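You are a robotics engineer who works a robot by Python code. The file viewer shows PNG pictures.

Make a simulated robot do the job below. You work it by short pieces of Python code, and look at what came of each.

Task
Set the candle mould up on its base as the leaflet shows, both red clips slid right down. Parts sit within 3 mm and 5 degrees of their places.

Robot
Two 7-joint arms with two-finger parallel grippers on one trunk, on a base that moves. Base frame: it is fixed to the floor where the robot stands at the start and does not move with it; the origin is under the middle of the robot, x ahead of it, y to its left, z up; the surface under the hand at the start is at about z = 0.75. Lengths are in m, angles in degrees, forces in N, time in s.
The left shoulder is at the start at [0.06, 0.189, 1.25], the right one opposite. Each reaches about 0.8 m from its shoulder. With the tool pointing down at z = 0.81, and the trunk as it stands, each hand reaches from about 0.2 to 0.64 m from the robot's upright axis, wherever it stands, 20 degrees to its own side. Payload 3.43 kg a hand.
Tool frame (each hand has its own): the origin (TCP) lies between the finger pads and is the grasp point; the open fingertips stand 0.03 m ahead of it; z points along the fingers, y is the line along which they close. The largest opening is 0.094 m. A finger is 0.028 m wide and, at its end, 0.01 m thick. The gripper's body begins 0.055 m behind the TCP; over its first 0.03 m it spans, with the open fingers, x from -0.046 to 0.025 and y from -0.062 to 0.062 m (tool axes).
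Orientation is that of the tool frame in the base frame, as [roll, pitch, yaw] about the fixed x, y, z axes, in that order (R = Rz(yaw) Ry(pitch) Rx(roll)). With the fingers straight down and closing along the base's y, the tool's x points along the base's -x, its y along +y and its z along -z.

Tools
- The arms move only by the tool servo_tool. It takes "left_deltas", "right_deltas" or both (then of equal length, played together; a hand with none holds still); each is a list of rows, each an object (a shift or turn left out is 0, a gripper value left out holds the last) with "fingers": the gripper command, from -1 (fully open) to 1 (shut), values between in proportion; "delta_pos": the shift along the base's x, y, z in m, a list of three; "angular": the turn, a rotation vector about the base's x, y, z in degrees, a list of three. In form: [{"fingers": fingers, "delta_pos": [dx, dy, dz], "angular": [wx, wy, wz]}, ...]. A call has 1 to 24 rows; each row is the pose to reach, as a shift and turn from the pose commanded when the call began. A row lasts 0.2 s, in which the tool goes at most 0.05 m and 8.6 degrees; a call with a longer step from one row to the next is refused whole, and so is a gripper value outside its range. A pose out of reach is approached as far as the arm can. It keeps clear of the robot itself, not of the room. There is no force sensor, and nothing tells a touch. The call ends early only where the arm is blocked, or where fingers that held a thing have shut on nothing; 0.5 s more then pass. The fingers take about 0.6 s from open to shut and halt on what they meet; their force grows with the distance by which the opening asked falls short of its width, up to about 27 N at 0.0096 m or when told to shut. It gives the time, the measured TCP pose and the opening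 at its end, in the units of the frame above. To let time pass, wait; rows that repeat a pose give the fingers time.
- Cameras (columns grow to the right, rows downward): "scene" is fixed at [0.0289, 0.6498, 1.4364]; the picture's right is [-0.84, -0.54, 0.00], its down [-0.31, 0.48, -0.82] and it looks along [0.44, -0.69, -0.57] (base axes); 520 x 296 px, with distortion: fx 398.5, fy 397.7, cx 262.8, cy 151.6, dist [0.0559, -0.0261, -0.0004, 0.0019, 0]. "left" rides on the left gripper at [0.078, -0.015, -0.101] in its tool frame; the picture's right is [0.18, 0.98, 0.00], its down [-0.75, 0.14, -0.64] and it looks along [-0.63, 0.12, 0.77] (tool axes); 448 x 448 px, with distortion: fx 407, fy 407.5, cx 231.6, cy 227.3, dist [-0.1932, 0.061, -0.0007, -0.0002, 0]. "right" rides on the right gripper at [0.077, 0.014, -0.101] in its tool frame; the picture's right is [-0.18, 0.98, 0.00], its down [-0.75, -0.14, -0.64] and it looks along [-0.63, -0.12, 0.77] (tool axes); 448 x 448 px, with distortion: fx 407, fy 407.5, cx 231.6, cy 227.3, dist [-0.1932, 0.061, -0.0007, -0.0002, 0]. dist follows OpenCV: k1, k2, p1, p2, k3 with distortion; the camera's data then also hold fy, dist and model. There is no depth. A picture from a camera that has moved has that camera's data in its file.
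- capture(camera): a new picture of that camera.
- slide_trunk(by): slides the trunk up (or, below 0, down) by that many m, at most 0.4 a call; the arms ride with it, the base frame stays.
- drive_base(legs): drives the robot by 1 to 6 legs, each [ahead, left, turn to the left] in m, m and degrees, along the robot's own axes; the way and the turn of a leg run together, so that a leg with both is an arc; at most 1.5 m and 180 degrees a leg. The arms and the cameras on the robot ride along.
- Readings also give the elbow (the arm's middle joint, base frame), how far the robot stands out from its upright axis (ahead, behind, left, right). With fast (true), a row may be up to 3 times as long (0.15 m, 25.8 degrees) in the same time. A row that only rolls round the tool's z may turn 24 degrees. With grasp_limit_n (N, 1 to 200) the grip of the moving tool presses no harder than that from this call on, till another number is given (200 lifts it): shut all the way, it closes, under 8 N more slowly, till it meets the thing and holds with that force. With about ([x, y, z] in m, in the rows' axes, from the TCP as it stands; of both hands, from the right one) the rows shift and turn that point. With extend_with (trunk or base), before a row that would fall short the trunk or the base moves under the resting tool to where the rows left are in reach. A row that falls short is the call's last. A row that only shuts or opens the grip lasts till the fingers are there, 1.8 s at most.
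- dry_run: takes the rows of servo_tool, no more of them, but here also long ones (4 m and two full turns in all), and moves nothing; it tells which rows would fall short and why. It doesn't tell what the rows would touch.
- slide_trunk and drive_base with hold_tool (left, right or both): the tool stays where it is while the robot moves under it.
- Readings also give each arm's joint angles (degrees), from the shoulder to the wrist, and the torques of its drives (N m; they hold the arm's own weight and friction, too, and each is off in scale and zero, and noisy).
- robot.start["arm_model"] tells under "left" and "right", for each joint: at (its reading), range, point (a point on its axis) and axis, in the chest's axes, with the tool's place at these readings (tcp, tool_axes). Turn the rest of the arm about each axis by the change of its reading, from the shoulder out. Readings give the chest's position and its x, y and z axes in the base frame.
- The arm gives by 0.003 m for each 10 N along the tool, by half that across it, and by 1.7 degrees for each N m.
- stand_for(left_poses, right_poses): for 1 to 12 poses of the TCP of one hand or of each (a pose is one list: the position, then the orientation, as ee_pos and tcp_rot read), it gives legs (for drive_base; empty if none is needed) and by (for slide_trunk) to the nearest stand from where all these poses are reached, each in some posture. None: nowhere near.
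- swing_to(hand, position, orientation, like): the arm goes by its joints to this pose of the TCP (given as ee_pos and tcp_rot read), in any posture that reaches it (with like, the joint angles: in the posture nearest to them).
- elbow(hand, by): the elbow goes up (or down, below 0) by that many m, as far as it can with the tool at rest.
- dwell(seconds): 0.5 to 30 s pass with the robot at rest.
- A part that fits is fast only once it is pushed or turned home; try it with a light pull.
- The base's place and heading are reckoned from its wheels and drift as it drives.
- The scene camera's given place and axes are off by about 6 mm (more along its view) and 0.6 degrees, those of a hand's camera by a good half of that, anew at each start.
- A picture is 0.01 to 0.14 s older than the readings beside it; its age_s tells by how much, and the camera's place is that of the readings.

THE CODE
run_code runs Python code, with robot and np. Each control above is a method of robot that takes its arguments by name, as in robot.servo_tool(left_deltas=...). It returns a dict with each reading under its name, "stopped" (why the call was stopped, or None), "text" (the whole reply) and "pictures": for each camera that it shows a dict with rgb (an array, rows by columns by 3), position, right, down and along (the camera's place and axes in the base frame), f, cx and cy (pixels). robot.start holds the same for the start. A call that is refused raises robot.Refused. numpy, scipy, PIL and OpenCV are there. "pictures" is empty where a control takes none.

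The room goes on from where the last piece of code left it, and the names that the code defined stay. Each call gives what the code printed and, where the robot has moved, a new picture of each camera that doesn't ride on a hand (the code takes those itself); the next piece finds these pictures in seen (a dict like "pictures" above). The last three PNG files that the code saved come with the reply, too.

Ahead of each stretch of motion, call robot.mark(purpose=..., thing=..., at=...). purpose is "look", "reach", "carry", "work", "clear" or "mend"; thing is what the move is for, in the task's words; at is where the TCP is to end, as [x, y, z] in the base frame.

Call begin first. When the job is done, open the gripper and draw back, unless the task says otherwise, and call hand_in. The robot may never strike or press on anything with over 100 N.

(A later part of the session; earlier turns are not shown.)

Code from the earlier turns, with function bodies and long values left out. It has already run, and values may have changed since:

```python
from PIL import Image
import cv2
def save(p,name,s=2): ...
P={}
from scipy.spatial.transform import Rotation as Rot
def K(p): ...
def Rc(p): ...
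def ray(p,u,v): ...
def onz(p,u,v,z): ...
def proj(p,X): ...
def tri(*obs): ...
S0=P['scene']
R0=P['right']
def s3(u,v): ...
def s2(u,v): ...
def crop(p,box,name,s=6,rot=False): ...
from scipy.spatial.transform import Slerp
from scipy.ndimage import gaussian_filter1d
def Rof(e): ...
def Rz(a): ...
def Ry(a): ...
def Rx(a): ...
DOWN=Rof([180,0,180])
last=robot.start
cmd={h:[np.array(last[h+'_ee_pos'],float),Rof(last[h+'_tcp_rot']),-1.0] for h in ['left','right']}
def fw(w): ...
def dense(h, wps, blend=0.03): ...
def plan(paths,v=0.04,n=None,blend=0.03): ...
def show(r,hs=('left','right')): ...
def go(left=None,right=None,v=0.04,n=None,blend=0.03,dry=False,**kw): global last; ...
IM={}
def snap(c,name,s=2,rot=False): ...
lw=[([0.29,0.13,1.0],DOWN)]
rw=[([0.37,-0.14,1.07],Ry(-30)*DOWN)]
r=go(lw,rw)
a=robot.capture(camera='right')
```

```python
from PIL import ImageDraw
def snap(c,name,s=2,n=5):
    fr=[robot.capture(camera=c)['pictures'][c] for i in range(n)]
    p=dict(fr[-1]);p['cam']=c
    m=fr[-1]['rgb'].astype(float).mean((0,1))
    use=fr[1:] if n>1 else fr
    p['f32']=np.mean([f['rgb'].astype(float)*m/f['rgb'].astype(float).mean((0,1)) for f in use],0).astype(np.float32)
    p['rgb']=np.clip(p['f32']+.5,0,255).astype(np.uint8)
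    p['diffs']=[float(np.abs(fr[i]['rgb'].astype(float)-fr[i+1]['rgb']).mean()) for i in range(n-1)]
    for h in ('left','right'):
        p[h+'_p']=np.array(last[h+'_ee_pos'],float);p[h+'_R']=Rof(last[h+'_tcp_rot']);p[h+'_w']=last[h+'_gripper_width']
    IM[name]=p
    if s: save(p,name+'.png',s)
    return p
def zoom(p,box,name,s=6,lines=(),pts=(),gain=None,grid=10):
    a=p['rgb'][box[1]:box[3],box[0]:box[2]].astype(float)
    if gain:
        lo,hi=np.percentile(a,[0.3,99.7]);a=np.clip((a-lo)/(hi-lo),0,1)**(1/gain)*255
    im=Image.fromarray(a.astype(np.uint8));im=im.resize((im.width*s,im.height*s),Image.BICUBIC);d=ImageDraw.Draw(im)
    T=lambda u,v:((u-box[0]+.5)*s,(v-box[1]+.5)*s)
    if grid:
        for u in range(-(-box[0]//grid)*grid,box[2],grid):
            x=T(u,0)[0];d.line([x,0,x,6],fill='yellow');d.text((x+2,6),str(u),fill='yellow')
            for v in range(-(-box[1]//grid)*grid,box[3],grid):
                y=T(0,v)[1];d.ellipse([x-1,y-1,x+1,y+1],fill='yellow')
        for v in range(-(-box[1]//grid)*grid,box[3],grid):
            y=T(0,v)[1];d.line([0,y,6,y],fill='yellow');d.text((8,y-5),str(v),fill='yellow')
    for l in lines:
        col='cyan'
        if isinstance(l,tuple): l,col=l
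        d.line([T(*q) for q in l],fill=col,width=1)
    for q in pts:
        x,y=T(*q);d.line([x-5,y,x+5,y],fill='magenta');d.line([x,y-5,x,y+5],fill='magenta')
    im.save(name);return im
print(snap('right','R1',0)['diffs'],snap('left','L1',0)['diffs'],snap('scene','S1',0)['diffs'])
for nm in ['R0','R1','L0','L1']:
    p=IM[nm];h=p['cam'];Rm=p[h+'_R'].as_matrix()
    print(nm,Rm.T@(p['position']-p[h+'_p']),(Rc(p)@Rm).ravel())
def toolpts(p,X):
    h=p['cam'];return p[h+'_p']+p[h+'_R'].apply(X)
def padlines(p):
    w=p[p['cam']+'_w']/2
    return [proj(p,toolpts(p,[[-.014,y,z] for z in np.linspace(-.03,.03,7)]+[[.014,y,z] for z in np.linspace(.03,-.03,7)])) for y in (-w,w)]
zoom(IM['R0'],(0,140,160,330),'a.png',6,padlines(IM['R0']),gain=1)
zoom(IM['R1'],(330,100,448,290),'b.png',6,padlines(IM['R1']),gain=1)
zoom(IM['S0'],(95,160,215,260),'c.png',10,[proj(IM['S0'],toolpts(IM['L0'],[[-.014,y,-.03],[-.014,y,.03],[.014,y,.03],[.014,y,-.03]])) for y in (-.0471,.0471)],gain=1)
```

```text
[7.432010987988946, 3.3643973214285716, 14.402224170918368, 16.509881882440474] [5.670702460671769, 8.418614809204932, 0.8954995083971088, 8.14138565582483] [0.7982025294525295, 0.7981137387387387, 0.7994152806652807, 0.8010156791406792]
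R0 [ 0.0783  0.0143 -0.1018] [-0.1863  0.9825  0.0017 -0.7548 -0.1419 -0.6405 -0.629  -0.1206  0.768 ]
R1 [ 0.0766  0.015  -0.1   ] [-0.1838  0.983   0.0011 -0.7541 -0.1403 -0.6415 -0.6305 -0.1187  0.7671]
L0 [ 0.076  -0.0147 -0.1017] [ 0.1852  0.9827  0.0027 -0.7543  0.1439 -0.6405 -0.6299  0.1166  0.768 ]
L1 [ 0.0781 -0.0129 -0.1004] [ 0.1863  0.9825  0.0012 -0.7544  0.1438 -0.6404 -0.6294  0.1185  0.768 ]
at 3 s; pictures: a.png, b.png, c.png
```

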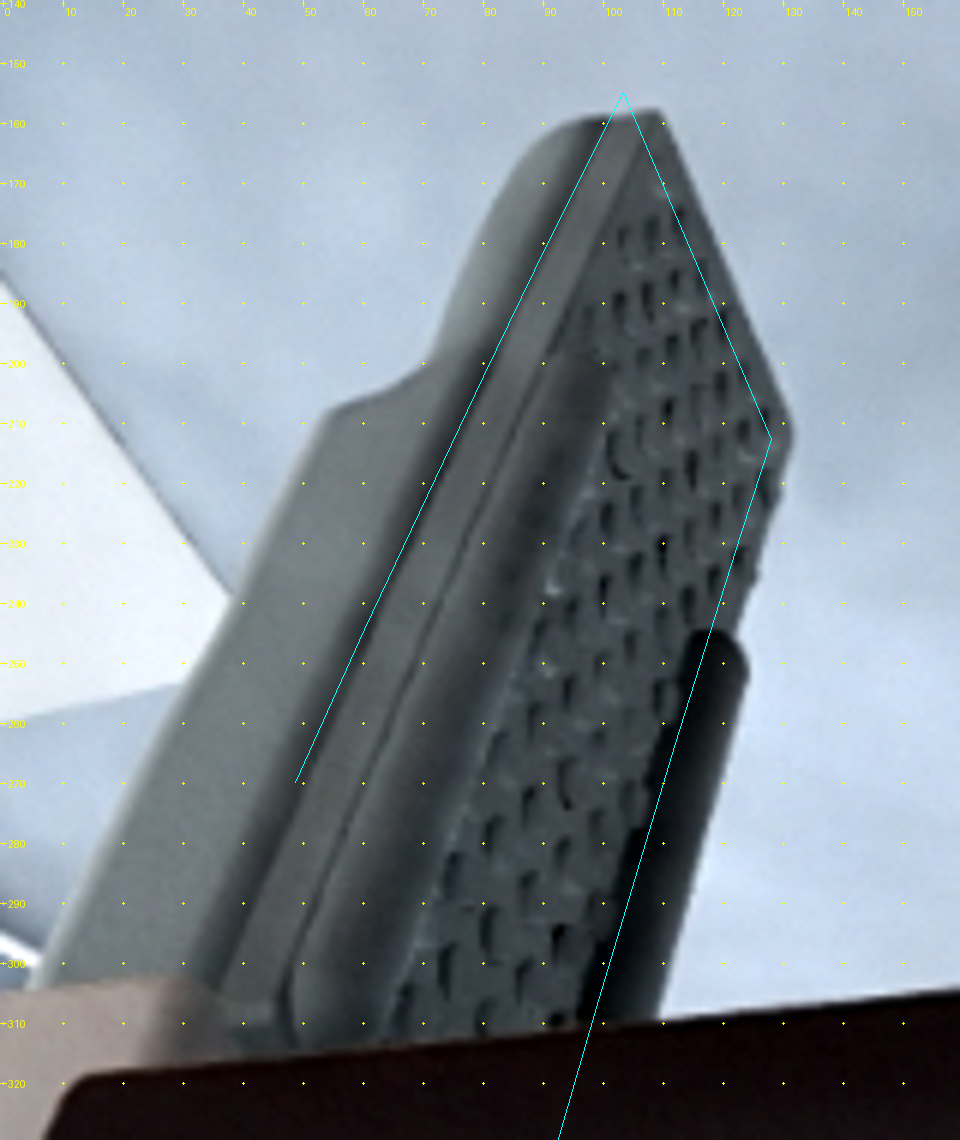

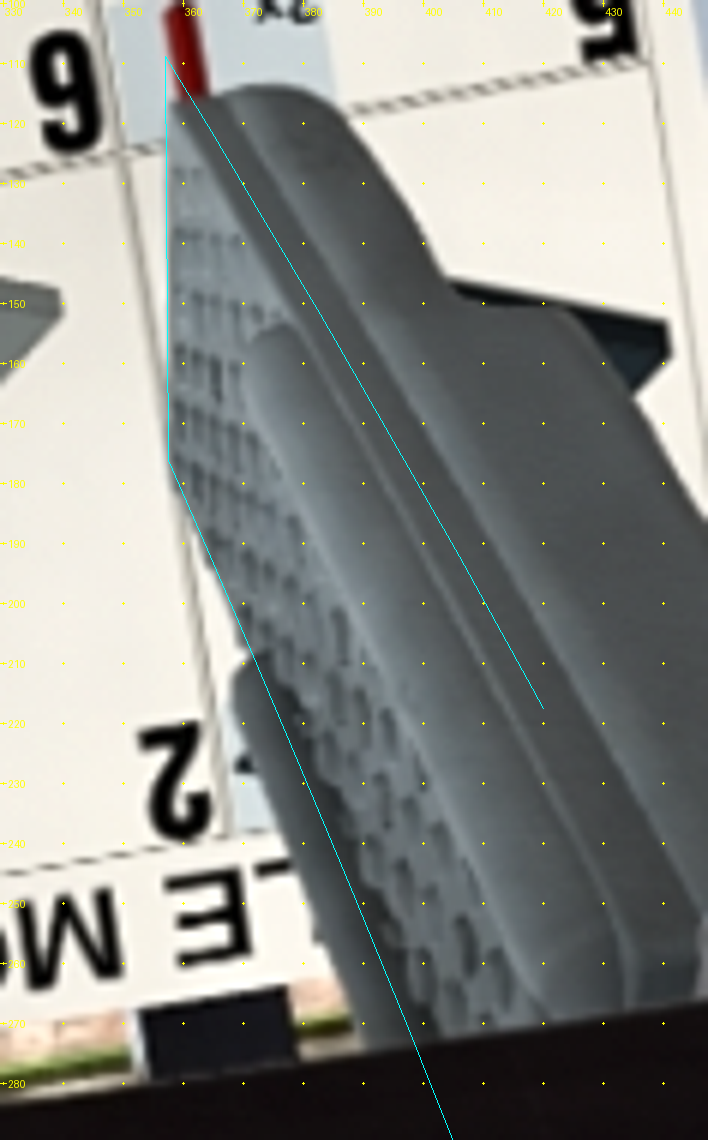

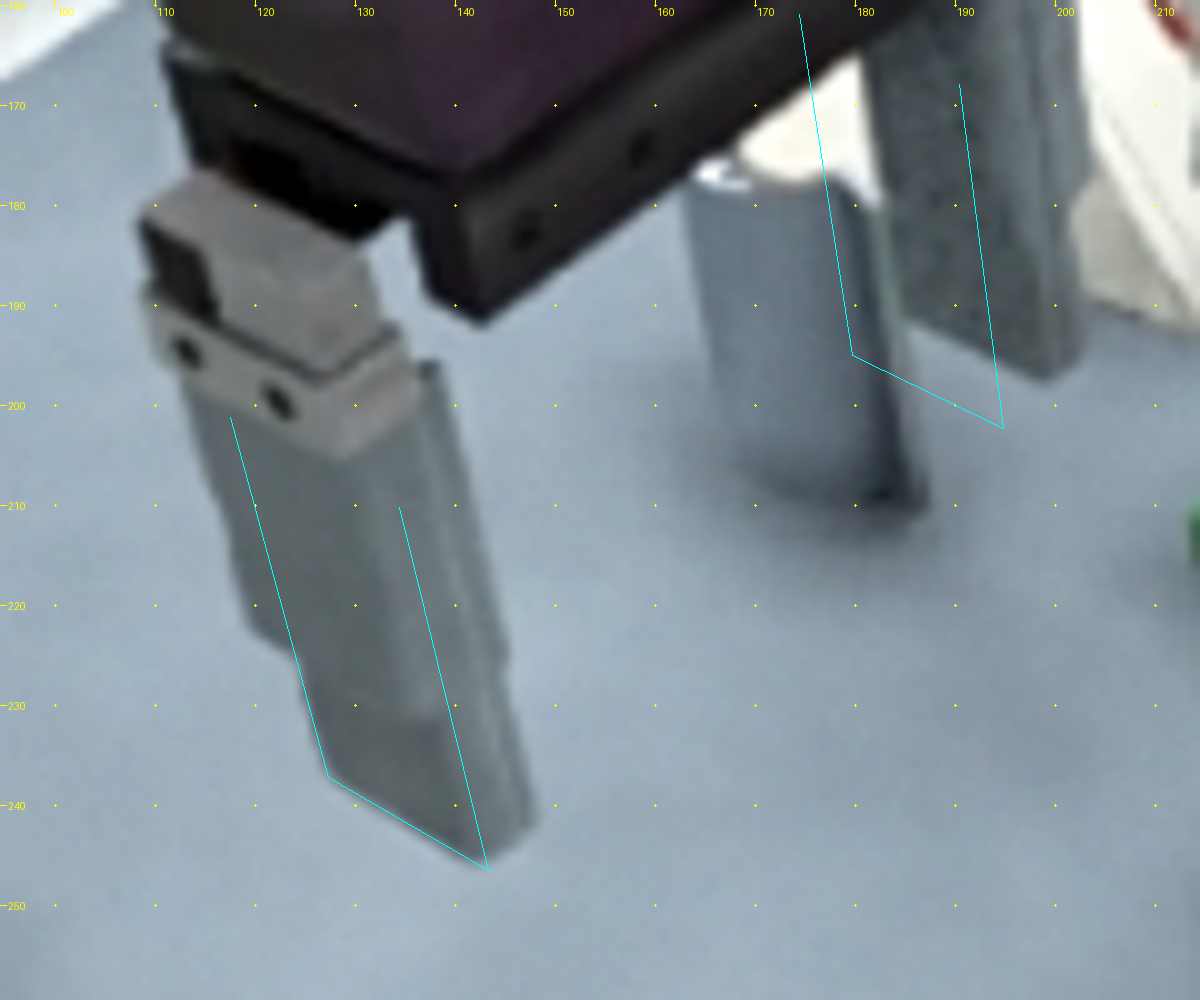

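```python
zoom(IM['R0'],(310,130,380,230),'a.png',10,gain=1)
zoom(IM['R1'],(205,0,275,100),'b.png',10,gain=1)
print(tri((IM['R0'],*s2(721,443)),(IM['R1'],*s2(493,161))))
print(tri((IM['R0'],*s2(367,445)),(IM['R1'],*s2(149,141))))
print(tri((IM['R0'],*s2(459,517)),(IM['R1'],*s2(253,217))))
print(onz(IM['R0'],*s2(674,319),0.765),onz(IM['R0'],*s2(674,319),0.757))
```

```text
(array([ 0.525 , -0.1378,  0.8845]), [0.0029333080828936988, 0.002933308082893662])
(array([ 0.5905, -0.3428,  0.7604]), [0.002497651460924273, 0.0024976514609243534])
(array([ 0.6184, -0.2848,  0.8124]), [0.0027238618987263353, 0.0027238618987263145])
[ 0.5241 -0.1385  0.765 ] [ 0.5292 -0.137   0.757 ]
at 3 s; pictures: a.png, b.png
```

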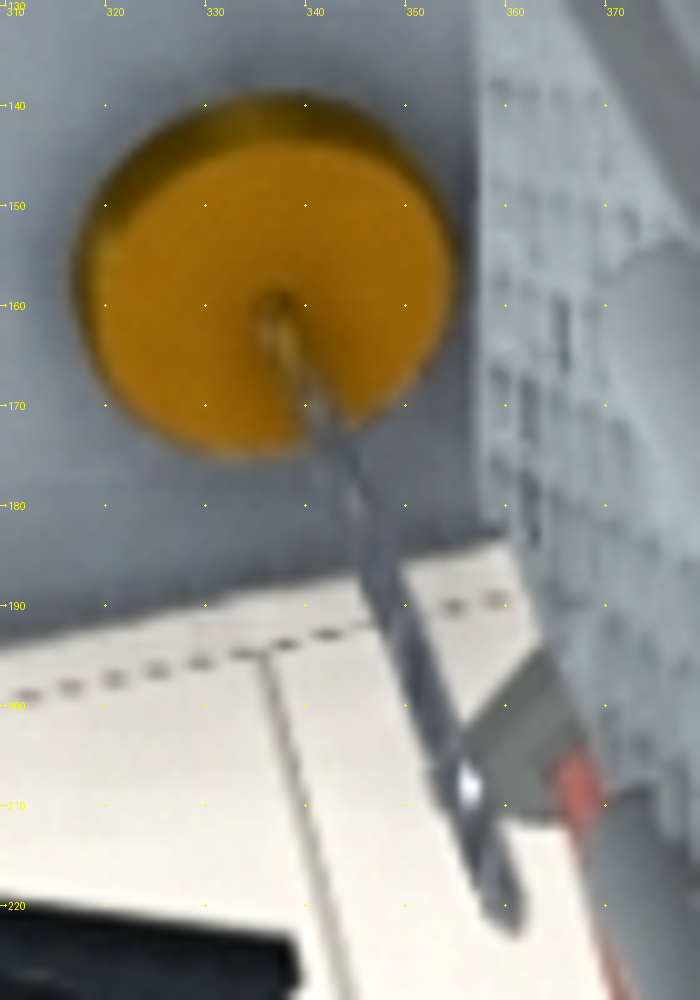

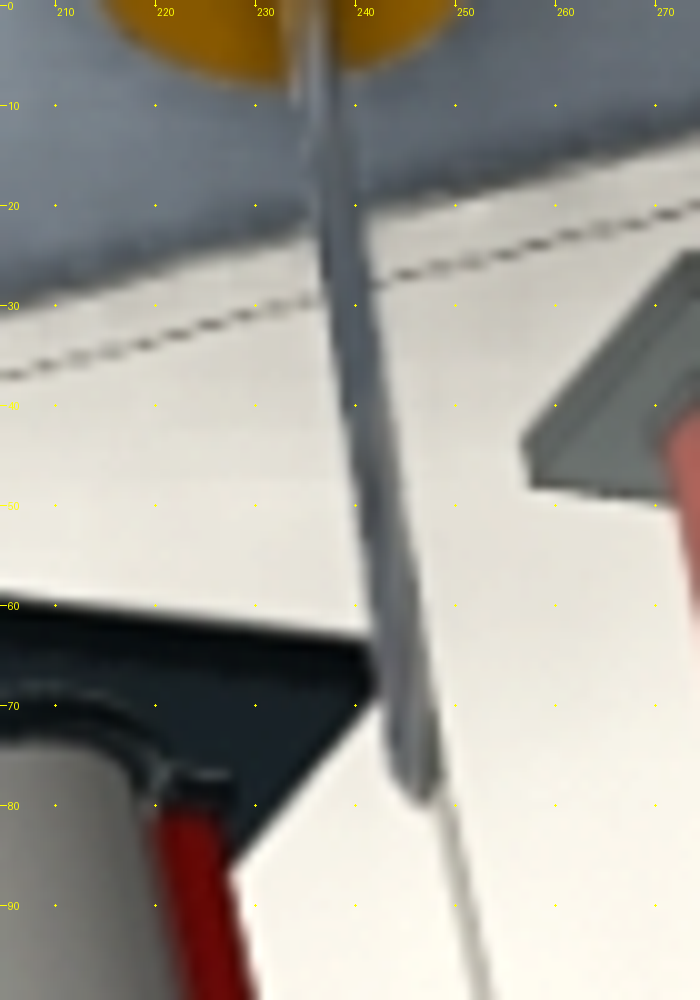

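```python
LOG=[]
robot.mark(purpose='reach',thing='wick pin',at=[0.524,-0.138,0.93])
r=go(right=[([0.524,-0.138,0.935],DOWN,fw(0.04))])
p=snap('right','R2');snap('scene','S2',3);snap('left','L2',0)
def mountchk(nm):
    p=IM[nm];h=p['cam'];Rm=p[h+'_R'].as_matrix()
    print(nm,p[h+'_p'],p['position'],Rm.T@(p['position']-p[h+'_p']),(Rc(p)@Rm).ravel())
for nm in ['R0','R1','R2','L0','L1','L2']: mountchk(nm)
```

```text
right [0.4613, -0.1395, 0.9806] [179.8, 13.7, 179.7] w 0.058 q [-7.6, 57.7, -12.2, 121.6, 81.5, -1.6, -74.0] tq [0.17, -12.52, -8.76, -1.99, -0.1, 0.06, 0.01]
t 6.3 stopped None chest [-0.0114, -0.0002, 1.2593]
R0 [ 0.3408 -0.2307  1.0797] [ 0.2623 -0.2167  1.1814] [ 0.0783  0.0143 -0.1018] [-0.1863  0.9825  0.0017 -0.7548 -0.1419 -0.6405 -0.629  -0.1206  0.768 ]
R1 [ 0.3705 -0.141   1.0696] [ 0.2542 -0.126   1.1179] [ 0.0766  0.015  -0.1   ] [-0.1838  0.983   0.0011 -0.7541 -0.1403 -0.6415 -0.6305 -0.1187  0.7671]
R2 [ 0.4613 -0.1395  0.9806] [ 0.3617 -0.1253  1.059 ] [ 0.0783  0.014  -0.0997] [-0.182   0.9833 -0.001  -0.7533 -0.14   -0.6427 -0.6319 -0.1162  0.7662]
L0 [0.3449 0.4024 1.0922] [0.2687 0.3877 1.1937] [ 0.076  -0.0147 -0.1017] [ 0.1852  0.9827  0.0027 -0.7543  0.1439 -0.6405 -0.6299  0.1166  0.768 ]
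L1 [0.2917 0.1289 0.9971] [0.2136 0.1158 1.0975] [ 0.0781 -0.0129 -0.1004] [ 0.1863  0.9825  0.0012 -0.7544  0.1438 -0.6404 -0.6294  0.1185  0.768 ]
L2 [0.2897 0.1293 0.9976] [0.2137 0.1163 1.0993] [ 0.076  -0.0128 -0.1017] [ 0.1841  0.9829  0.0004 -0.7536  0.1414 -0.642  -0.6311  0.1179  0.7667]
at 6 s; pictures: scene, R2.png, S2.png
```

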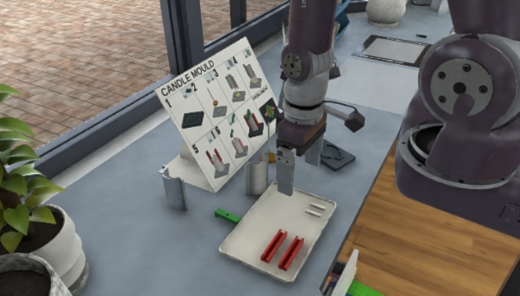

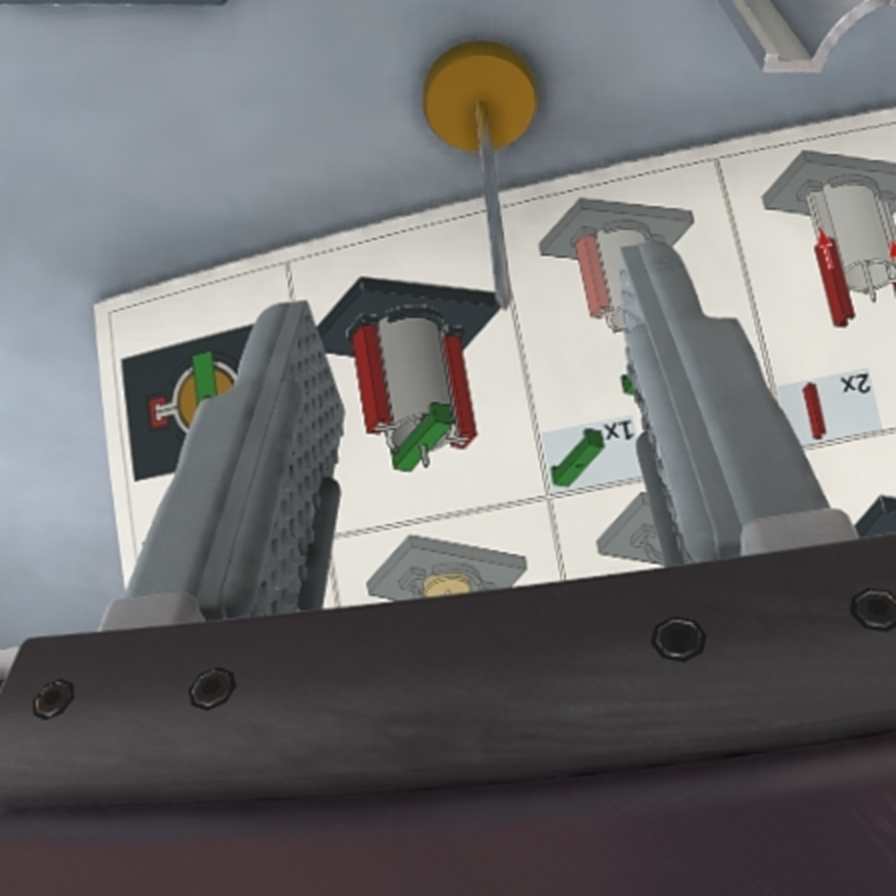

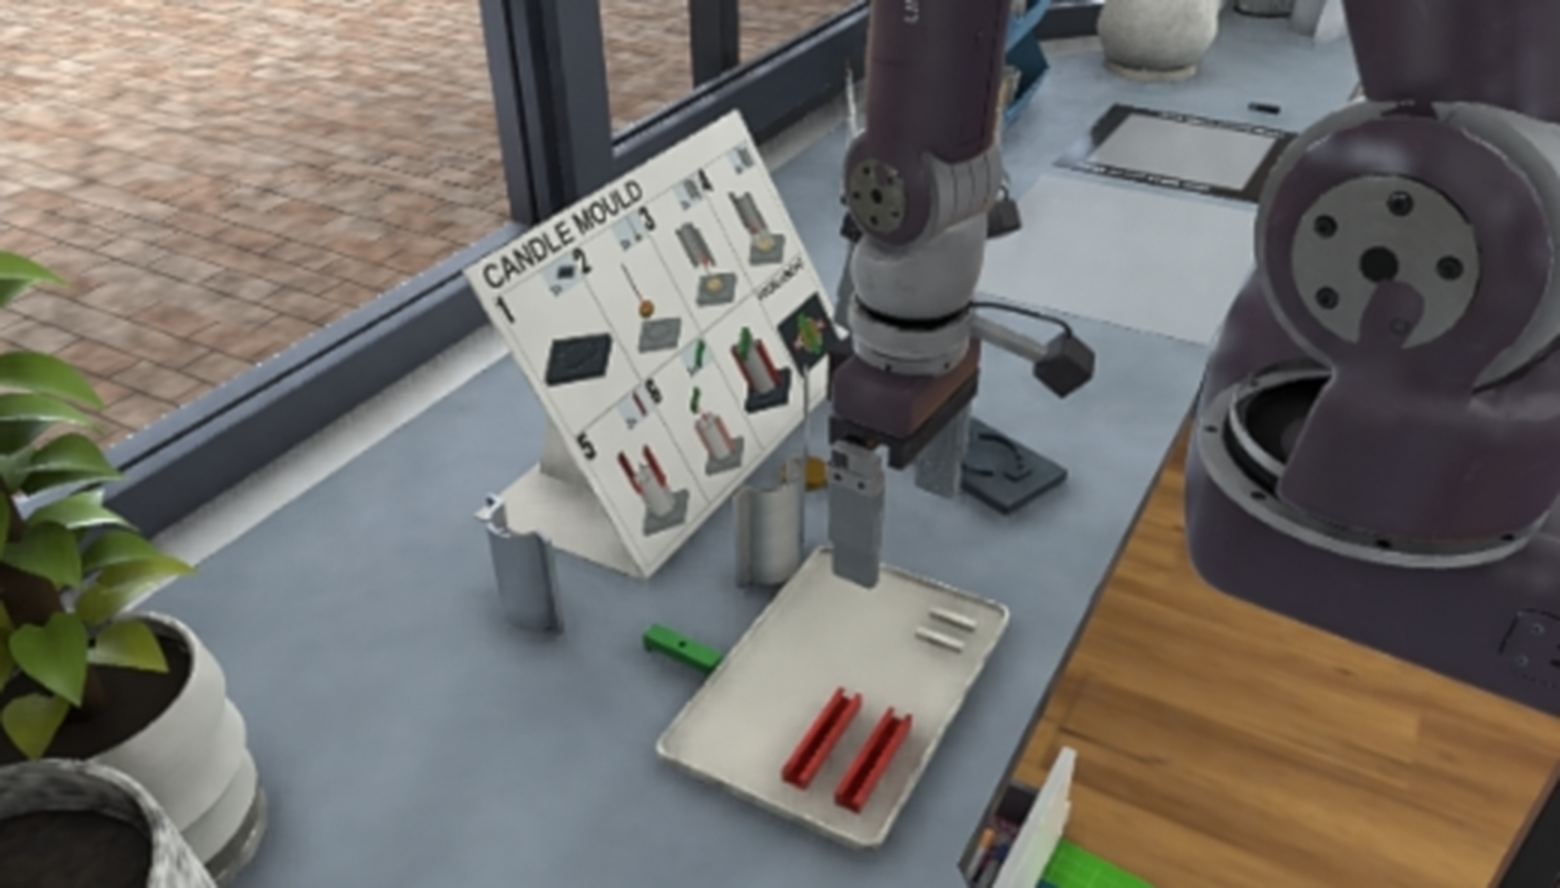

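```python
print(r['text']);print(r.keys())
zoom(IM['R2'],(340,0,448,60),'a.png',12,gain=1)
crop(IM['R2'],(55,130,260,250),'b.png',7,True)
crop(IM['R2'],(370,65,448,230),'c.png',7,True)
```

```text
time: 6.3
left_ee_pos: [0.2897, 0.1293, 0.9976]
left_tcp_rot: [179.9, 0.0, -180.0]
left_gripper_width: 0.0942
left_joint angles: [-13.7, 18.2, 38.2, 121.1, 2.6, 3.0, 11.2]
left_joint torques: [0.3, -9.79, -6.45, -2.02, 0.01, 0.12, -0.05]
left_elbow: [0.2544, 0.1411, 1.4691]
right_ee_pos: [0.4613, -0.1395, 0.9806]
right_tcp_rot: [179.8, 13.7, 179.7]
right_gripper_width: 0.058
right_joint angles: [-7.6, 57.7, -12.2, 121.6, 81.5, -1.6, -74.0]
right_joint torques: [0.17, -12.52, -8.76, -1.99, -0.1, 0.06, 0.01]
right_elbow: [0.3268, -0.1546, 1.4287]
right hand out of reach, approached as far as the arm can: row 5 (row 5: joint 5 at its end (1 is at the shoulder); short by 0.006 m and 1.0 degrees)
right joints allow a turn about the tool's z of: [320.0, -10.0]
trunk travel left (down, up): [-0.82, 0.17]
robot x, y, heading: [0.0036, 0.0, 0.2]
stands out: [0.492, 0.232, 0.268, 0.262]
chest position: [-0.0114, -0.0002, 1.2593]
chest axes: [[1.0, 0.0, 0.0085], [0.0, 1.0, -0.0001], [-0.0085, 0.0001, 1.0]]
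dict_keys(['stopped', 'text', 'time', 'left_ee_pos', 'left_tcp_rot', 'left_gripper_width', 'left_joint angles', 'left_joint torques', 'left_elbow', 'right_ee_pos', 'right_tcp_rot', 'right_gripper_width', 'right_joint angles', 'right_joint torques', 'right_elbow', 'right hand out of reach, approached as far as the arm can', "right joints allow a turn about the tool's z of", 'trunk travel left (down, up)', 'robot x, y, heading', 'stands out', 'chest position', 'chest axes', 'pictures'])
at 6 s; pictures: a.png, b.png, c.png
```

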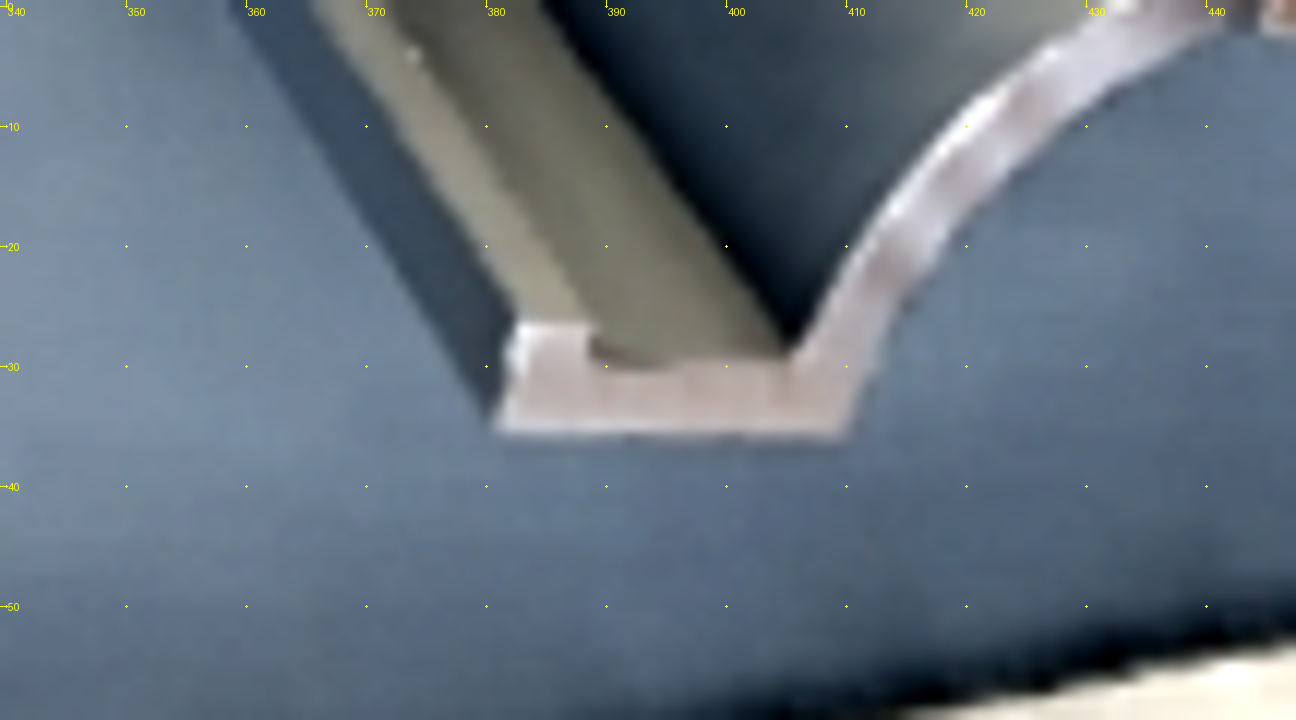

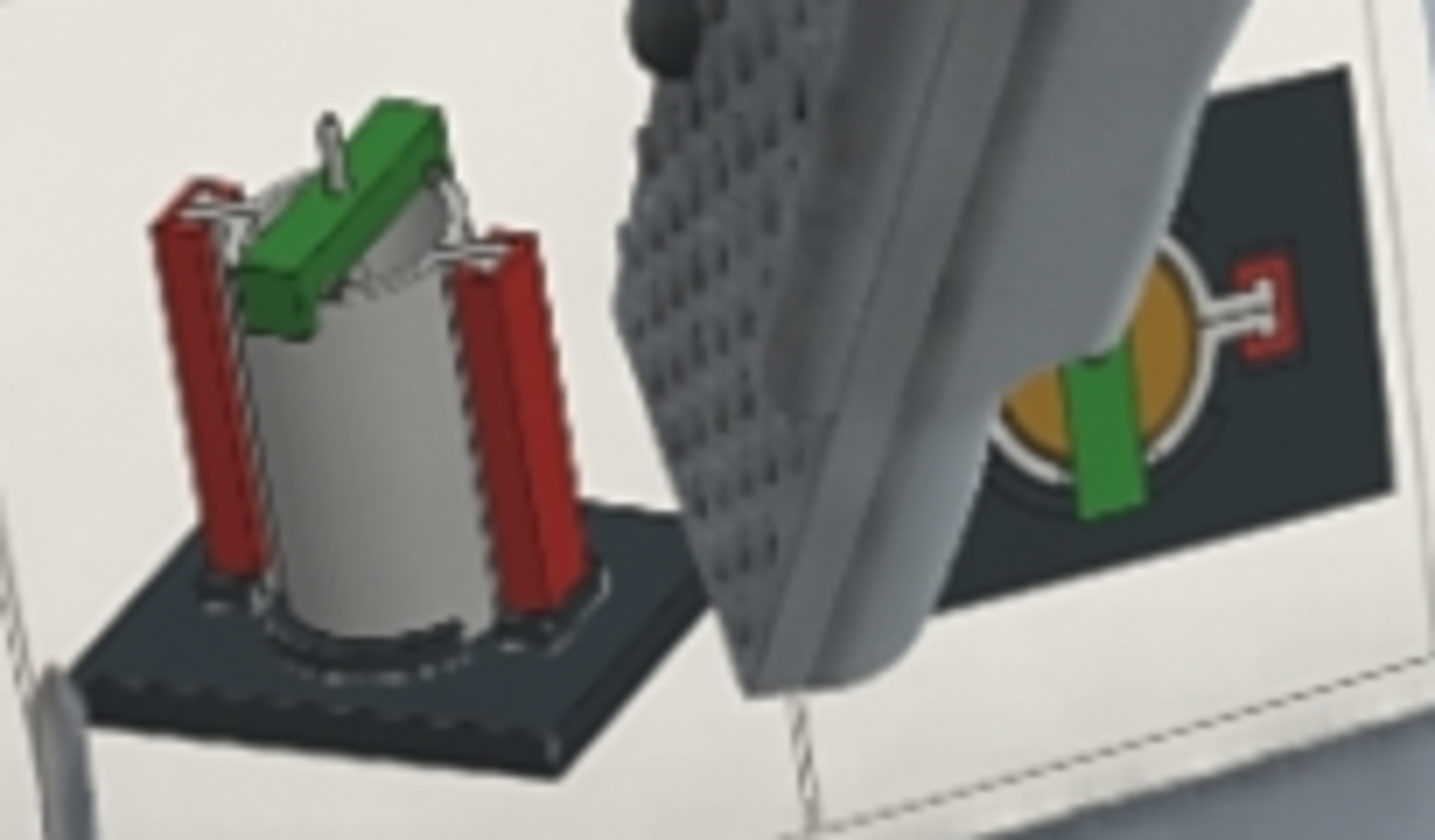

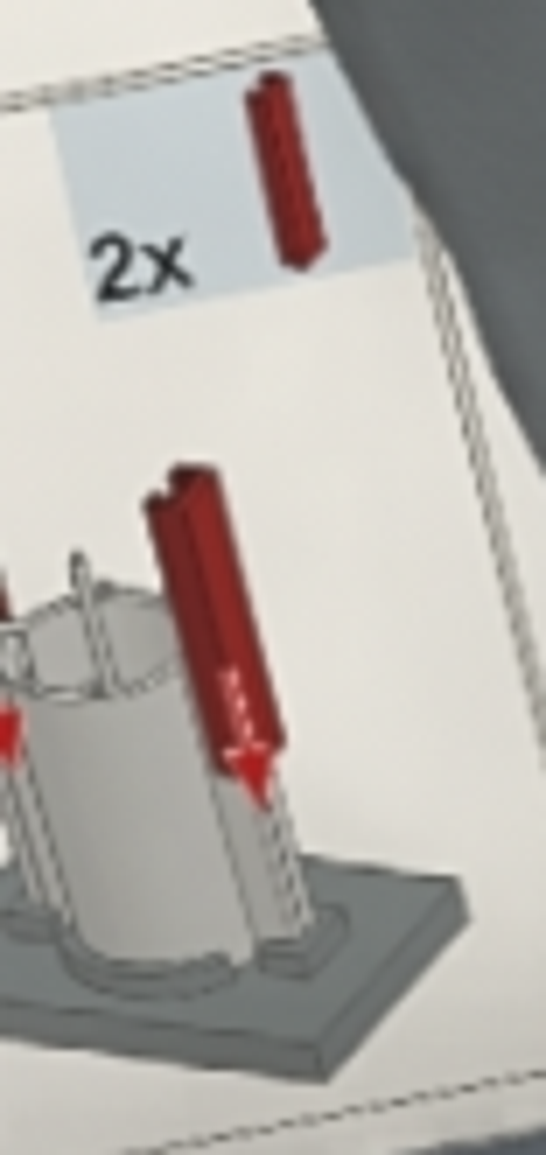

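```python
from scipy.optimize import least_squares
AM=robot.start['arm_model']
def fk(h,q,cp=None,ca=None):
    m=AM[h];Rm=np.eye(3);t=np.zeros(3)
    for i in range(7):
        a=np.array(m['axis'][i]);a=a/np.linalg.norm(a);p=np.array(m['point'][i])
        Ri=Rot.from_rotvec(a*np.radians(q[i]-m['at'][i])).as_matrix()
        t=t+Rm@(p-Ri@p);Rm=Rm@Ri
    pos=Rm@np.array(m['tcp'])+t;Rt=Rm@np.array(m['tool_axes']).T
    cp=np.array(last['chest position'] if cp is None else cp);ca=np.array(last['chest axes'] if ca is None else ca).T
    return cp+ca@pos,Rot.from_matrix(ca@Rt)
for rr in (robot.start,last):
  for h in ('left','right'):
    p,Rr=fk(h,rr[h+'_joint angles'],rr['chest position'],rr['chest axes']);print(h,p,Rr.as_euler('xyz',degrees=True),rr[h+'_ee_pos'],rr[h+'_tcp_rot'])
    p,Rr=fk(h,rr[h+'_joint angles'],rr['chest position'],np.array(rr['chest axes']).T);print('  T',p,Rr.as_euler('xyz',degrees=True))
g1=cv2.cvtColor(IM['L1']['rgb'],cv2.COLOR_RGB2GRAY);g2=cv2.cvtColor(IM['L2']['rgb'],cv2.COLOR_RGB2GRAY)
g2=np.clip(g2*(g1.mean()/g2.mean()),0,255).astype(np.uint8)
pts=np.array([[187,21],[301,33],[184,94],[289,104],[197,218],[42,55],[294,190],[142,259]],np.float32)
p2,st,er=cv2.calcOpticalFlowPyrLK(g1,g2,pts.reshape(-1,1,2),None,winSize=(15,15),maxLevel=1)
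X=[onz(IM['L1'],u,v,0.765) for u,v in pts]
print(np.c_[p2[:,0]-pts,proj(IM['L2'],X)-pts])
cmd['right']=[np.array(last['right_ee_pos']),Rof(last['right_tcp_rot']),fw(0.058)]
go(right=[([0.524,-0.138,0.935],DOWN,fw(0.04))],dry=True)
```

```text
left [0.355  0.401  1.0872] [179.9498  -0.4118 179.9932] [0.3449, 0.4024, 1.0922] [179.9, 0.1, 179.9]
  T [0.3521 0.4011 1.0813] [179.8926  -1.3973 179.9941]
right [ 0.3499 -0.2321  1.0742] [-179.9784   -0.4168 -179.9132] [0.3408, -0.2307, 1.0797] [179.9, 0.1, -179.9]
  T [ 0.3468 -0.232   1.0677] [ 179.9628   -1.4022 -179.9123]
left [0.2979 0.1295 0.9944] [ 179.988    -0.5261 -179.8955] [0.2897, 0.1293, 0.9976] [179.9, 0.0, -180.0]
  T [0.2934 0.1295 0.9892] [ 179.9748   -1.5001 -179.8953]
right [ 0.4689 -0.1406  0.974 ] [179.8056  13.2095 179.8997] [0.4613, -0.1395, 0.9806] [179.8, 13.7, 179.7]
  T [ 0.4639 -0.1405  0.9659] [179.7957  12.2355 179.8975]
[[-0.4501 -0.2395 -0.545  -1.4962]
 [-0.2741  0.0279 -0.9426 -1.8426]
 [-0.3885  0.0264 -0.3234 -1.7002]
 [-0.3239  0.1951 -0.6651 -1.9888]
 [-0.3067 -0.1015 -0.012  -1.9314]
 [-0.4048  0.0133  0.1314 -1.192 ]
 [-0.2749 -0.0885 -0.3872 -2.1264]
 [-0.2605  0.0248  0.2687 -1.8074]]
right hand would fall short: row 2, 3, 4 (row 2: joint 5 at its end (1 is at the shoulder); short by 0.025 m and 4.0 degrees; another posture of the arm reaches the last pose; with extend_with the robot looks for a place from which the rows are in reach)
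at 6 s; pictures: scene
```

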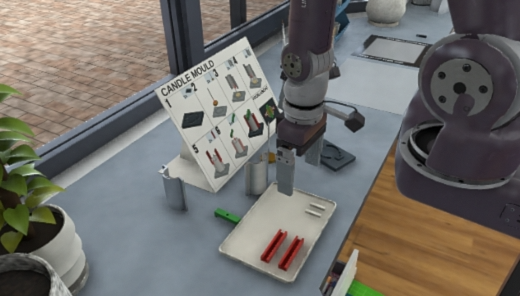

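```python
def fkc(h,q,dz=0):
    # FK corrected by the present offset to the reading
    p0,R0_=fk(h,last[h+'_joint angles']);p,Rr=fk(h,q)
    return p+np.array(last[h+'_ee_pos'])-p0+[0,0,dz],Ry(-0.5)*Rr
def ik(h,pos,R,q0,dz=0,wt=2e-5):
    lo,hi=np.array(AM[h]['range']).T;q0=np.clip(np.array(q0,float),lo+2.1,hi-2.1)
    def f(q):
        p,Rr=fkc(h,q,dz);return np.r_[p-pos,0.2*(Rr*R.inv()).as_rotvec(),wt*(q-q0)]
    s=least_squares(f,q0,bounds=(lo+2,hi-2));return s.x,np.linalg.norm(s.fun[:6])
q,e=ik('right',np.array([0.524,-0.138,0.945]),DOWN,[-6,50,20,80,0,30,6]);print(q,e)
qa=np.array(last['right_joint angles'])
for a in np.linspace(0,1,9):
    p,Rr=fkc('right',qa+(q-qa)*a);print(p,Rr.apply([0,0,1]))
```

```text
[-6.079  58.3339 16.7277 71.1381  0.057  34.284   6.0347] 3.412538927588489e-06
[ 0.4613 -0.1395  0.9806] [ 0.237   0.003  -0.9715]
[ 0.4813 -0.1227  0.9773] [ 0.2514  0.08   -0.9646]
[ 0.4955 -0.109   0.9739] [ 0.2416  0.1432 -0.9597]
[ 0.5048 -0.0996  0.9698] [ 0.2124  0.1863 -0.9593]
[ 0.5105 -0.0955  0.9649] [ 0.1696  0.2048 -0.964 ]
[ 0.5139 -0.0972  0.9594] [ 0.1204  0.1956 -0.9733]
[ 0.5165 -0.105   0.9537] [ 0.0715  0.1576 -0.9849]
[ 0.5195 -0.1188  0.9486] [ 0.0296  0.0915 -0.9954]
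[ 0.524 -0.138  0.945] [ 0.  0. -1.]
at 6 s; pictures: none, as the robot has not moved
```

```python
def go(left=None,right=None,v=0.04,n=None,blend=0.03,dry=False,**kw):
    global last
    paths={h:w for h,w in (('left',left),('right',right)) if w is not None}
    rows,end=plan(paths,v,n,blend)
    t=robot.dry_run(**rows)['text']
    if dry: print(t);return
    if 'every row is in reach' not in t: raise RuntimeError(t)
    r=robot.servo_tool(**rows,**kw);last=r
    bad=bool(r['stopped']) or any('out of reach' in k for k in r)
    for h in end:
        cmd[h]=end[h]
        if bad: cmd[h]=[np.array(r[h+'_ee_pos'],float),Rof(r[h+'_tcp_rot']),end[h][2]]
    show(r,list(end));LOG.append((r,{h:list(cmd[h]) for h in cmd}))
    if bad: print(r['text']);raise RuntimeError('move ended early')
    return r
robot.mark(purpose='reach',thing='wick pin',at=[0.524,-0.138,0.945])
last=r=robot.swing_to(hand='right',position=[0.524,-0.138,0.945],orientation=[180,0,180],like=q.tolist())
print(r['text'])
cmd['right']=[np.array([0.524,-0.138,0.945]),DOWN,fw(0.058)]
snap('right','R3');snap('scene','S3',0);snap('left','L3',0);mountchk('R3');mountchk('L3')
```

```text
time: 8.7
left_ee_pos: [0.2911, 0.1296, 0.9977]
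left_tcp_rot: [179.9, 0.0, -180.0]
left_gripper_width: 0.0942
left_joint angles: [-13.7, 18.2, 37.8, 121.3, 2.7, 3.1, 11.1]
left_joint torques: [0.33, -8.91, -6.22, -1.88, -0.01, 0.0, -0.04]
left_elbow: [0.2544, 0.1411, 1.4691]
right_ee_pos: [0.5243, -0.1375, 0.9457]
right_tcp_rot: [179.9, 0.3, -180.0]
right_gripper_width: 0.058
right_joint angles: [-6.1, 74.3, -17.5, 92.0, 0.2, 31.4, 5.9]
right_joint torques: [0.05, -14.24, -9.94, -3.13, -0.05, 0.04, 0.02]
right_elbow: [0.3588, -0.1559, 1.357]
trunk travel left (down, up): [-0.829, 0.161]
robot x, y, heading: [0.0036, 0.0, 0.2]
stands out: [0.569, 0.232, 0.268, 0.261]
chest position: [-0.0108, 0.0003, 1.2568]
chest axes: [[1.0, 0.0, 0.0079], [0.0, 1.0, 0.0], [-0.0079, 0.0, 1.0]]
R3 [ 0.5243 -0.1375  0.9457] [ 0.4466 -0.1237  1.0465] [ 0.0772  0.014  -0.1012] [-0.184   0.9829 -0.0003 -0.7535 -0.1412 -0.6422 -0.6313 -0.1178  0.7666]
L3 [0.2911 0.1296 0.9977] [0.2147 0.1156 1.0986] [ 0.0764 -0.0138 -0.1009] [ 0.1857  0.9826  0.0028 -0.7538  0.1443 -0.6411 -0.6304  0.117   0.7674]
at 9 s; pictures: scene, R3.png
```

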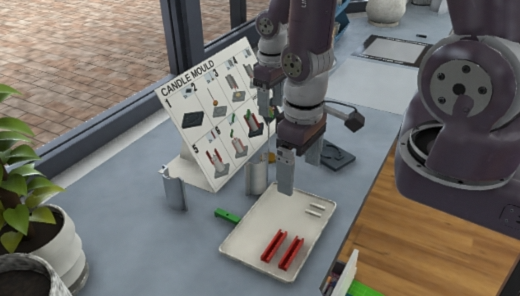

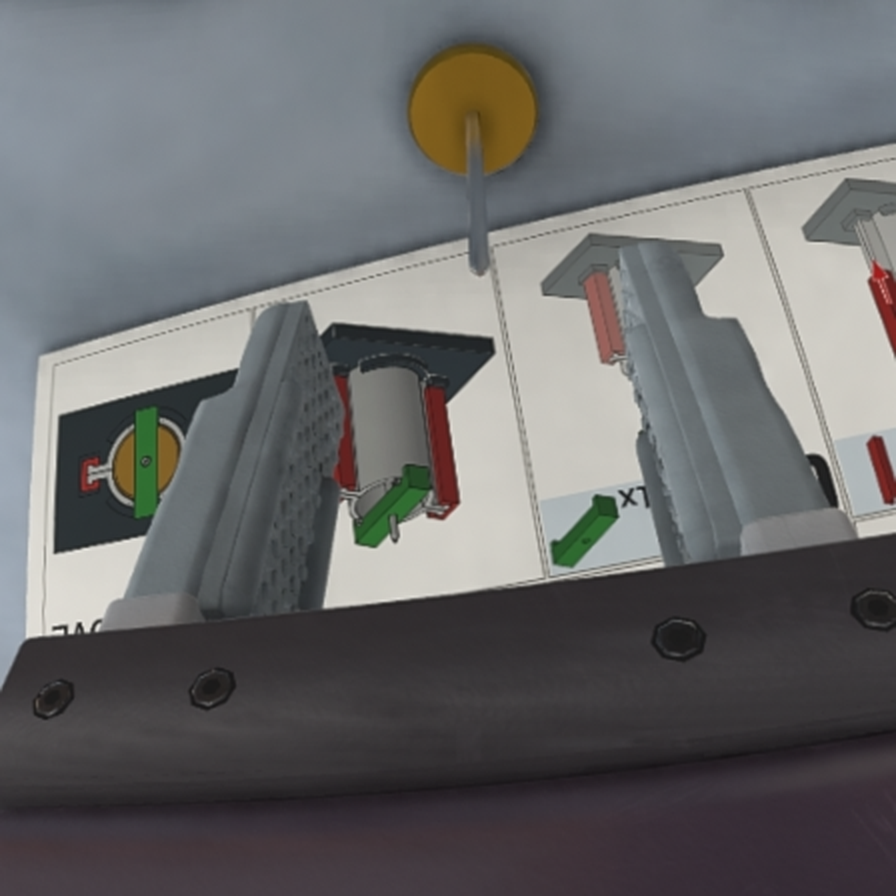

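```python
from scipy.ndimage import map_coordinates, gaussian_filter
V={};PRI={};FAC={}
def var(n,v,s):
    V[n]=np.array(v,float).copy();PRI[n]=(np.array(v,float).copy(),np.ones(len(V[n]))*np.array(s,float))
def rv(w): return cv2.Rodrigues(np.array(w,float))[0]
NOM={}
for h in ('left','right'):
    ps=[p for p in IM.values() if p['cam']==h]
    t=np.mean([p[h+'_R'].as_matrix().T@(p['position']-p[h+'_p']) for p in ps],0)
    Rm=Rot.from_matrix([p[h+'_R'].as_matrix().T@Rc(p).T for p in ps]).mean().as_matrix()
    t0=np.array([0.078,-0.015,-0.101] if h=='left' else [0.077,0.014,-0.101])
    NOM[h]=((t*len(ps)+t0*1)/(len(ps)+1),Rm);print(h,NOM[h][0])
    var('m_'+h,np.zeros(6),[.003]*3+[np.radians(.35)]*3);var('k_'+h,np.zeros(3),[.002,.7,.7])
var('m_scene',np.zeros(6),[.007]*3+[np.radians(.6)]*3);var('k_scene',np.zeros(3),[.002,.7,.7])
def reg(nm):
    p=IM[nm];h=p['cam']
    if h=='scene': return
    R2=Rc(p).T@NOM[h][1].T;Rm=Rot.from_matrix([R2,p[h+'_R'].as_matrix()]).mean().as_matrix()
    p['T']=(0.5*(p[h+'_p']+p['position']-Rm@NOM[h][0]),Rm)
    var('v_'+nm,np.zeros(6),[.0005]*3+[np.radians(.08)]*3)
def tcp(nm):
    t,Rm=IM[nm]['T'];v=V['v_'+nm];return t+v[:3],rv(v[3:])@Rm
def campose(nm):
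    p=IM[nm];h=p['cam'];m=V['m_'+h]
    if h=='scene': return p['position']+m[:3],rv(m[3:])@Rc(p).T
    t,Rm=tcp(nm);return t+Rm@(NOM[h][0]+m[:3]),Rm@rv(m[3:])@NOM[h][1]
def deps(nm):
    h=IM[nm]['cam'];return ['m_'+h,'k_'+h]+([] if h=='scene' else ['v_'+nm])
def pj(nm,X):
    p=IM[nm];o,Rm=campose(nm);c=(np.atleast_2d(X)-o)@Rm;k=V['k_'+p['cam']];d=p['dist']
    x=c[:,0]/c[:,2];y=c[:,1]/c[:,2];r2=x*x+y*y;g=1+d[0]*r2+d[1]*r2*r2
    return np.c_[p['f']*(1+k[0])*(x*g+2*d[2]*x*y+d[3]*(r2+2*x*x))+p['cx']+k[1],p['fy']*(1+k[0])*(y*g+d[2]*(r2+2*y*y)+2*d[3]*x*y)+p['cy']+k[2]]
def C(nm):
    p=dict(IM[nm]);o,Rm=campose(nm);k=V['k_'+p['cam']]
    p.update(position=o,right=Rm[:,0],down=Rm[:,1],along=Rm[:,2],f=p['f']*(1+k[0]),fy=p['fy']*(1+k[0]),cx=p['cx']+k[1],cy=p['cy']+k[2]);return p
COV={}
def solve(it=4,only=None,verbose=True):
    F=[(k,d,f) for k,(d,f) in FAC.items() if only is None or any(x in only for x in d)]
    names=sorted({x for _,d,_ in F for x in d if only is None or x in only});off={};n=0
    for x in names: off[x]=n;n+=len(V[x])
    for _ in range(it):
        H=np.zeros((n,n));g=np.zeros(n);tot=0;cnt=0
        for x in names:
            i=np.arange(len(V[x]))+off[x];H[i,i]+=1/PRI[x][1]**2;g[i]+=(V[x]-PRI[x][0])/PRI[x][1]**2
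        for k,d,f in F:
            r0=np.ravel(f());J=[];ix=[]
            for x in dict.fromkeys(d):
                if x not in off: continue
                for j in range(len(V[x])):
                    e=1e-6;V[x][j]+=e;J.append((np.ravel(f())-r0)/e);V[x][j]-=e;ix.append(off[x]+j)
            J=np.array(J).T;w=1/(1+(r0/2.0)**2)
            H[np.ix_(ix,ix)]+=J.T@(J*w[:,None]);g[ix]+=J.T@(w*r0);tot+=(w*r0**2).sum();cnt+=len(r0)
        dx=-np.linalg.solve(H,g)
        for x in names: V[x]+=dx[off[x]:off[x]+len(V[x])]
    sd=np.sqrt(np.diag(np.linalg.inv(H)))
    for x in names: COV[x]=sd[off[x]:off[x]+len(V[x])]
    if verbose: print('rms',np.sqrt(tot/cnt),'n',cnt,'params',n)
def pv(*ns):
    for x in ns:
        if x[:2] in('m_','v_'): s=np.array([1e3]*3+[57.3]*3)
        else: s=1
        print(x,V[x]*s,'+-',COV.get(x,0)*s)
for nm in IM: reg(nm)
# leaflet plane from manual points
man={'c1':{'R0':(367,445),'R1':(149,141),'R2':(95,305),'R3':(39,357)},
     'c2':{'R0':(459,517),'R1':(253,217),'R3':(146,461)},
     'c3':{'R1':(549,51),'R2':(581,198),'R3':(590,233)},
     'c4':{'R0':(390,487),'R1':(178,186),'R2':(122,359),'R3':(59,415)},
     'c5':{'R1':(422,317),'R2':(411,535)},
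     'c6':{'R1':(729,14),'R2':(805,151)}}
PX=[]
for k,o in man.items():
    X,e=tri(*[(C(n),*s2(*uv)) for n,uv in o.items()]);print(k,X,np.round(e,4));PX.append(X)
PX=np.array(PX);c0=PX.mean(0);nrm=np.linalg.svd(PX-c0)[2][2];nrm*=np.sign(nrm[2]);print(nrm)
eu=np.cross([0,0,1],nrm);eu/=np.linalg.norm(eu);ev=np.cross(eu,nrm)
res=0.0005;gu,gv=np.meshgrid(np.arange(-.28,.16,res),np.arange(-.26,.07,res))
G=c0+gu[...,None]*eu+gv[...,None]*ev
def handmask(nm):
    p=IM[nm];h=p['cam'];m=np.ones(p['rgb'].shape[:2],np.uint8)
    if h=='scene': return m
    t,Rm=tcp(nm);w=p[h+'_w']/2
    for s in(-1,1):
        B=np.array([[x,s*y,z] for x in(-.017,.017) for y,z in((w-.003,.034),(w+.013,.034),(w+.02,.008),(w+.02,-.04),(w-.005,-.04))])
        cv2.fillConvexPoly(m,cv2.convexHull(pj(nm,t+B@Rm.T).astype(np.int32)),0)
    cv2.fillConvexPoly(m,np.array([[0,315],[447,262],[447,447],[0,447]] if h=='right' else [[0,280],[447,330],[447,447],[0,447]]),0)
    return m
def rect(nm):
    uv=pj(nm,G.reshape(-1,3)).reshape(*gu.shape,2).astype(np.float32)
    return cv2.remap(IM[nm]['rgb'],uv[...,0],uv[...,1],cv2.INTER_CUBIC),cv2.remap(handmask(nm),uv[...,0],uv[...,1],cv2.INTER_NEAREST),uv
RE={n:rect(n) for n in ['R0','R1','R2','R3','S1','L1']}
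Image.fromarray(np.vstack([np.hstack([RE[n][0]*RE[n][1][...,None] for n in r_]) for r_ in (['R0','R1','R2'],['R3','S1','L1'])])).resize((1584,792)).save('a.png')
```

```text
left [ 0.0769 -0.0138 -0.1011]
right [ 0.0775  0.0143 -0.1007]
c1 [ 0.597  -0.3453  0.7539] [0.0027 0.0017 0.0006 0.0007]
c2 [ 0.6247 -0.2861  0.8067] [0.0026 0.0023 0.0009]
c3 [ 0.5801 -0.1002  0.7692] [0.0007 0.0007 0.0005]
c4 [ 0.6122 -0.3309  0.7817] [0.0019 0.0017 0.0003 0.0007]
c5 [ 0.6461 -0.1921  0.8845] [0.0008 0.0008]
c6 [ 0.5709 -0.0024  0.7713] [0.0009 0.0009]
[-0.89   -0.0986  0.4451]
at 9 s; pictures: a.png
```

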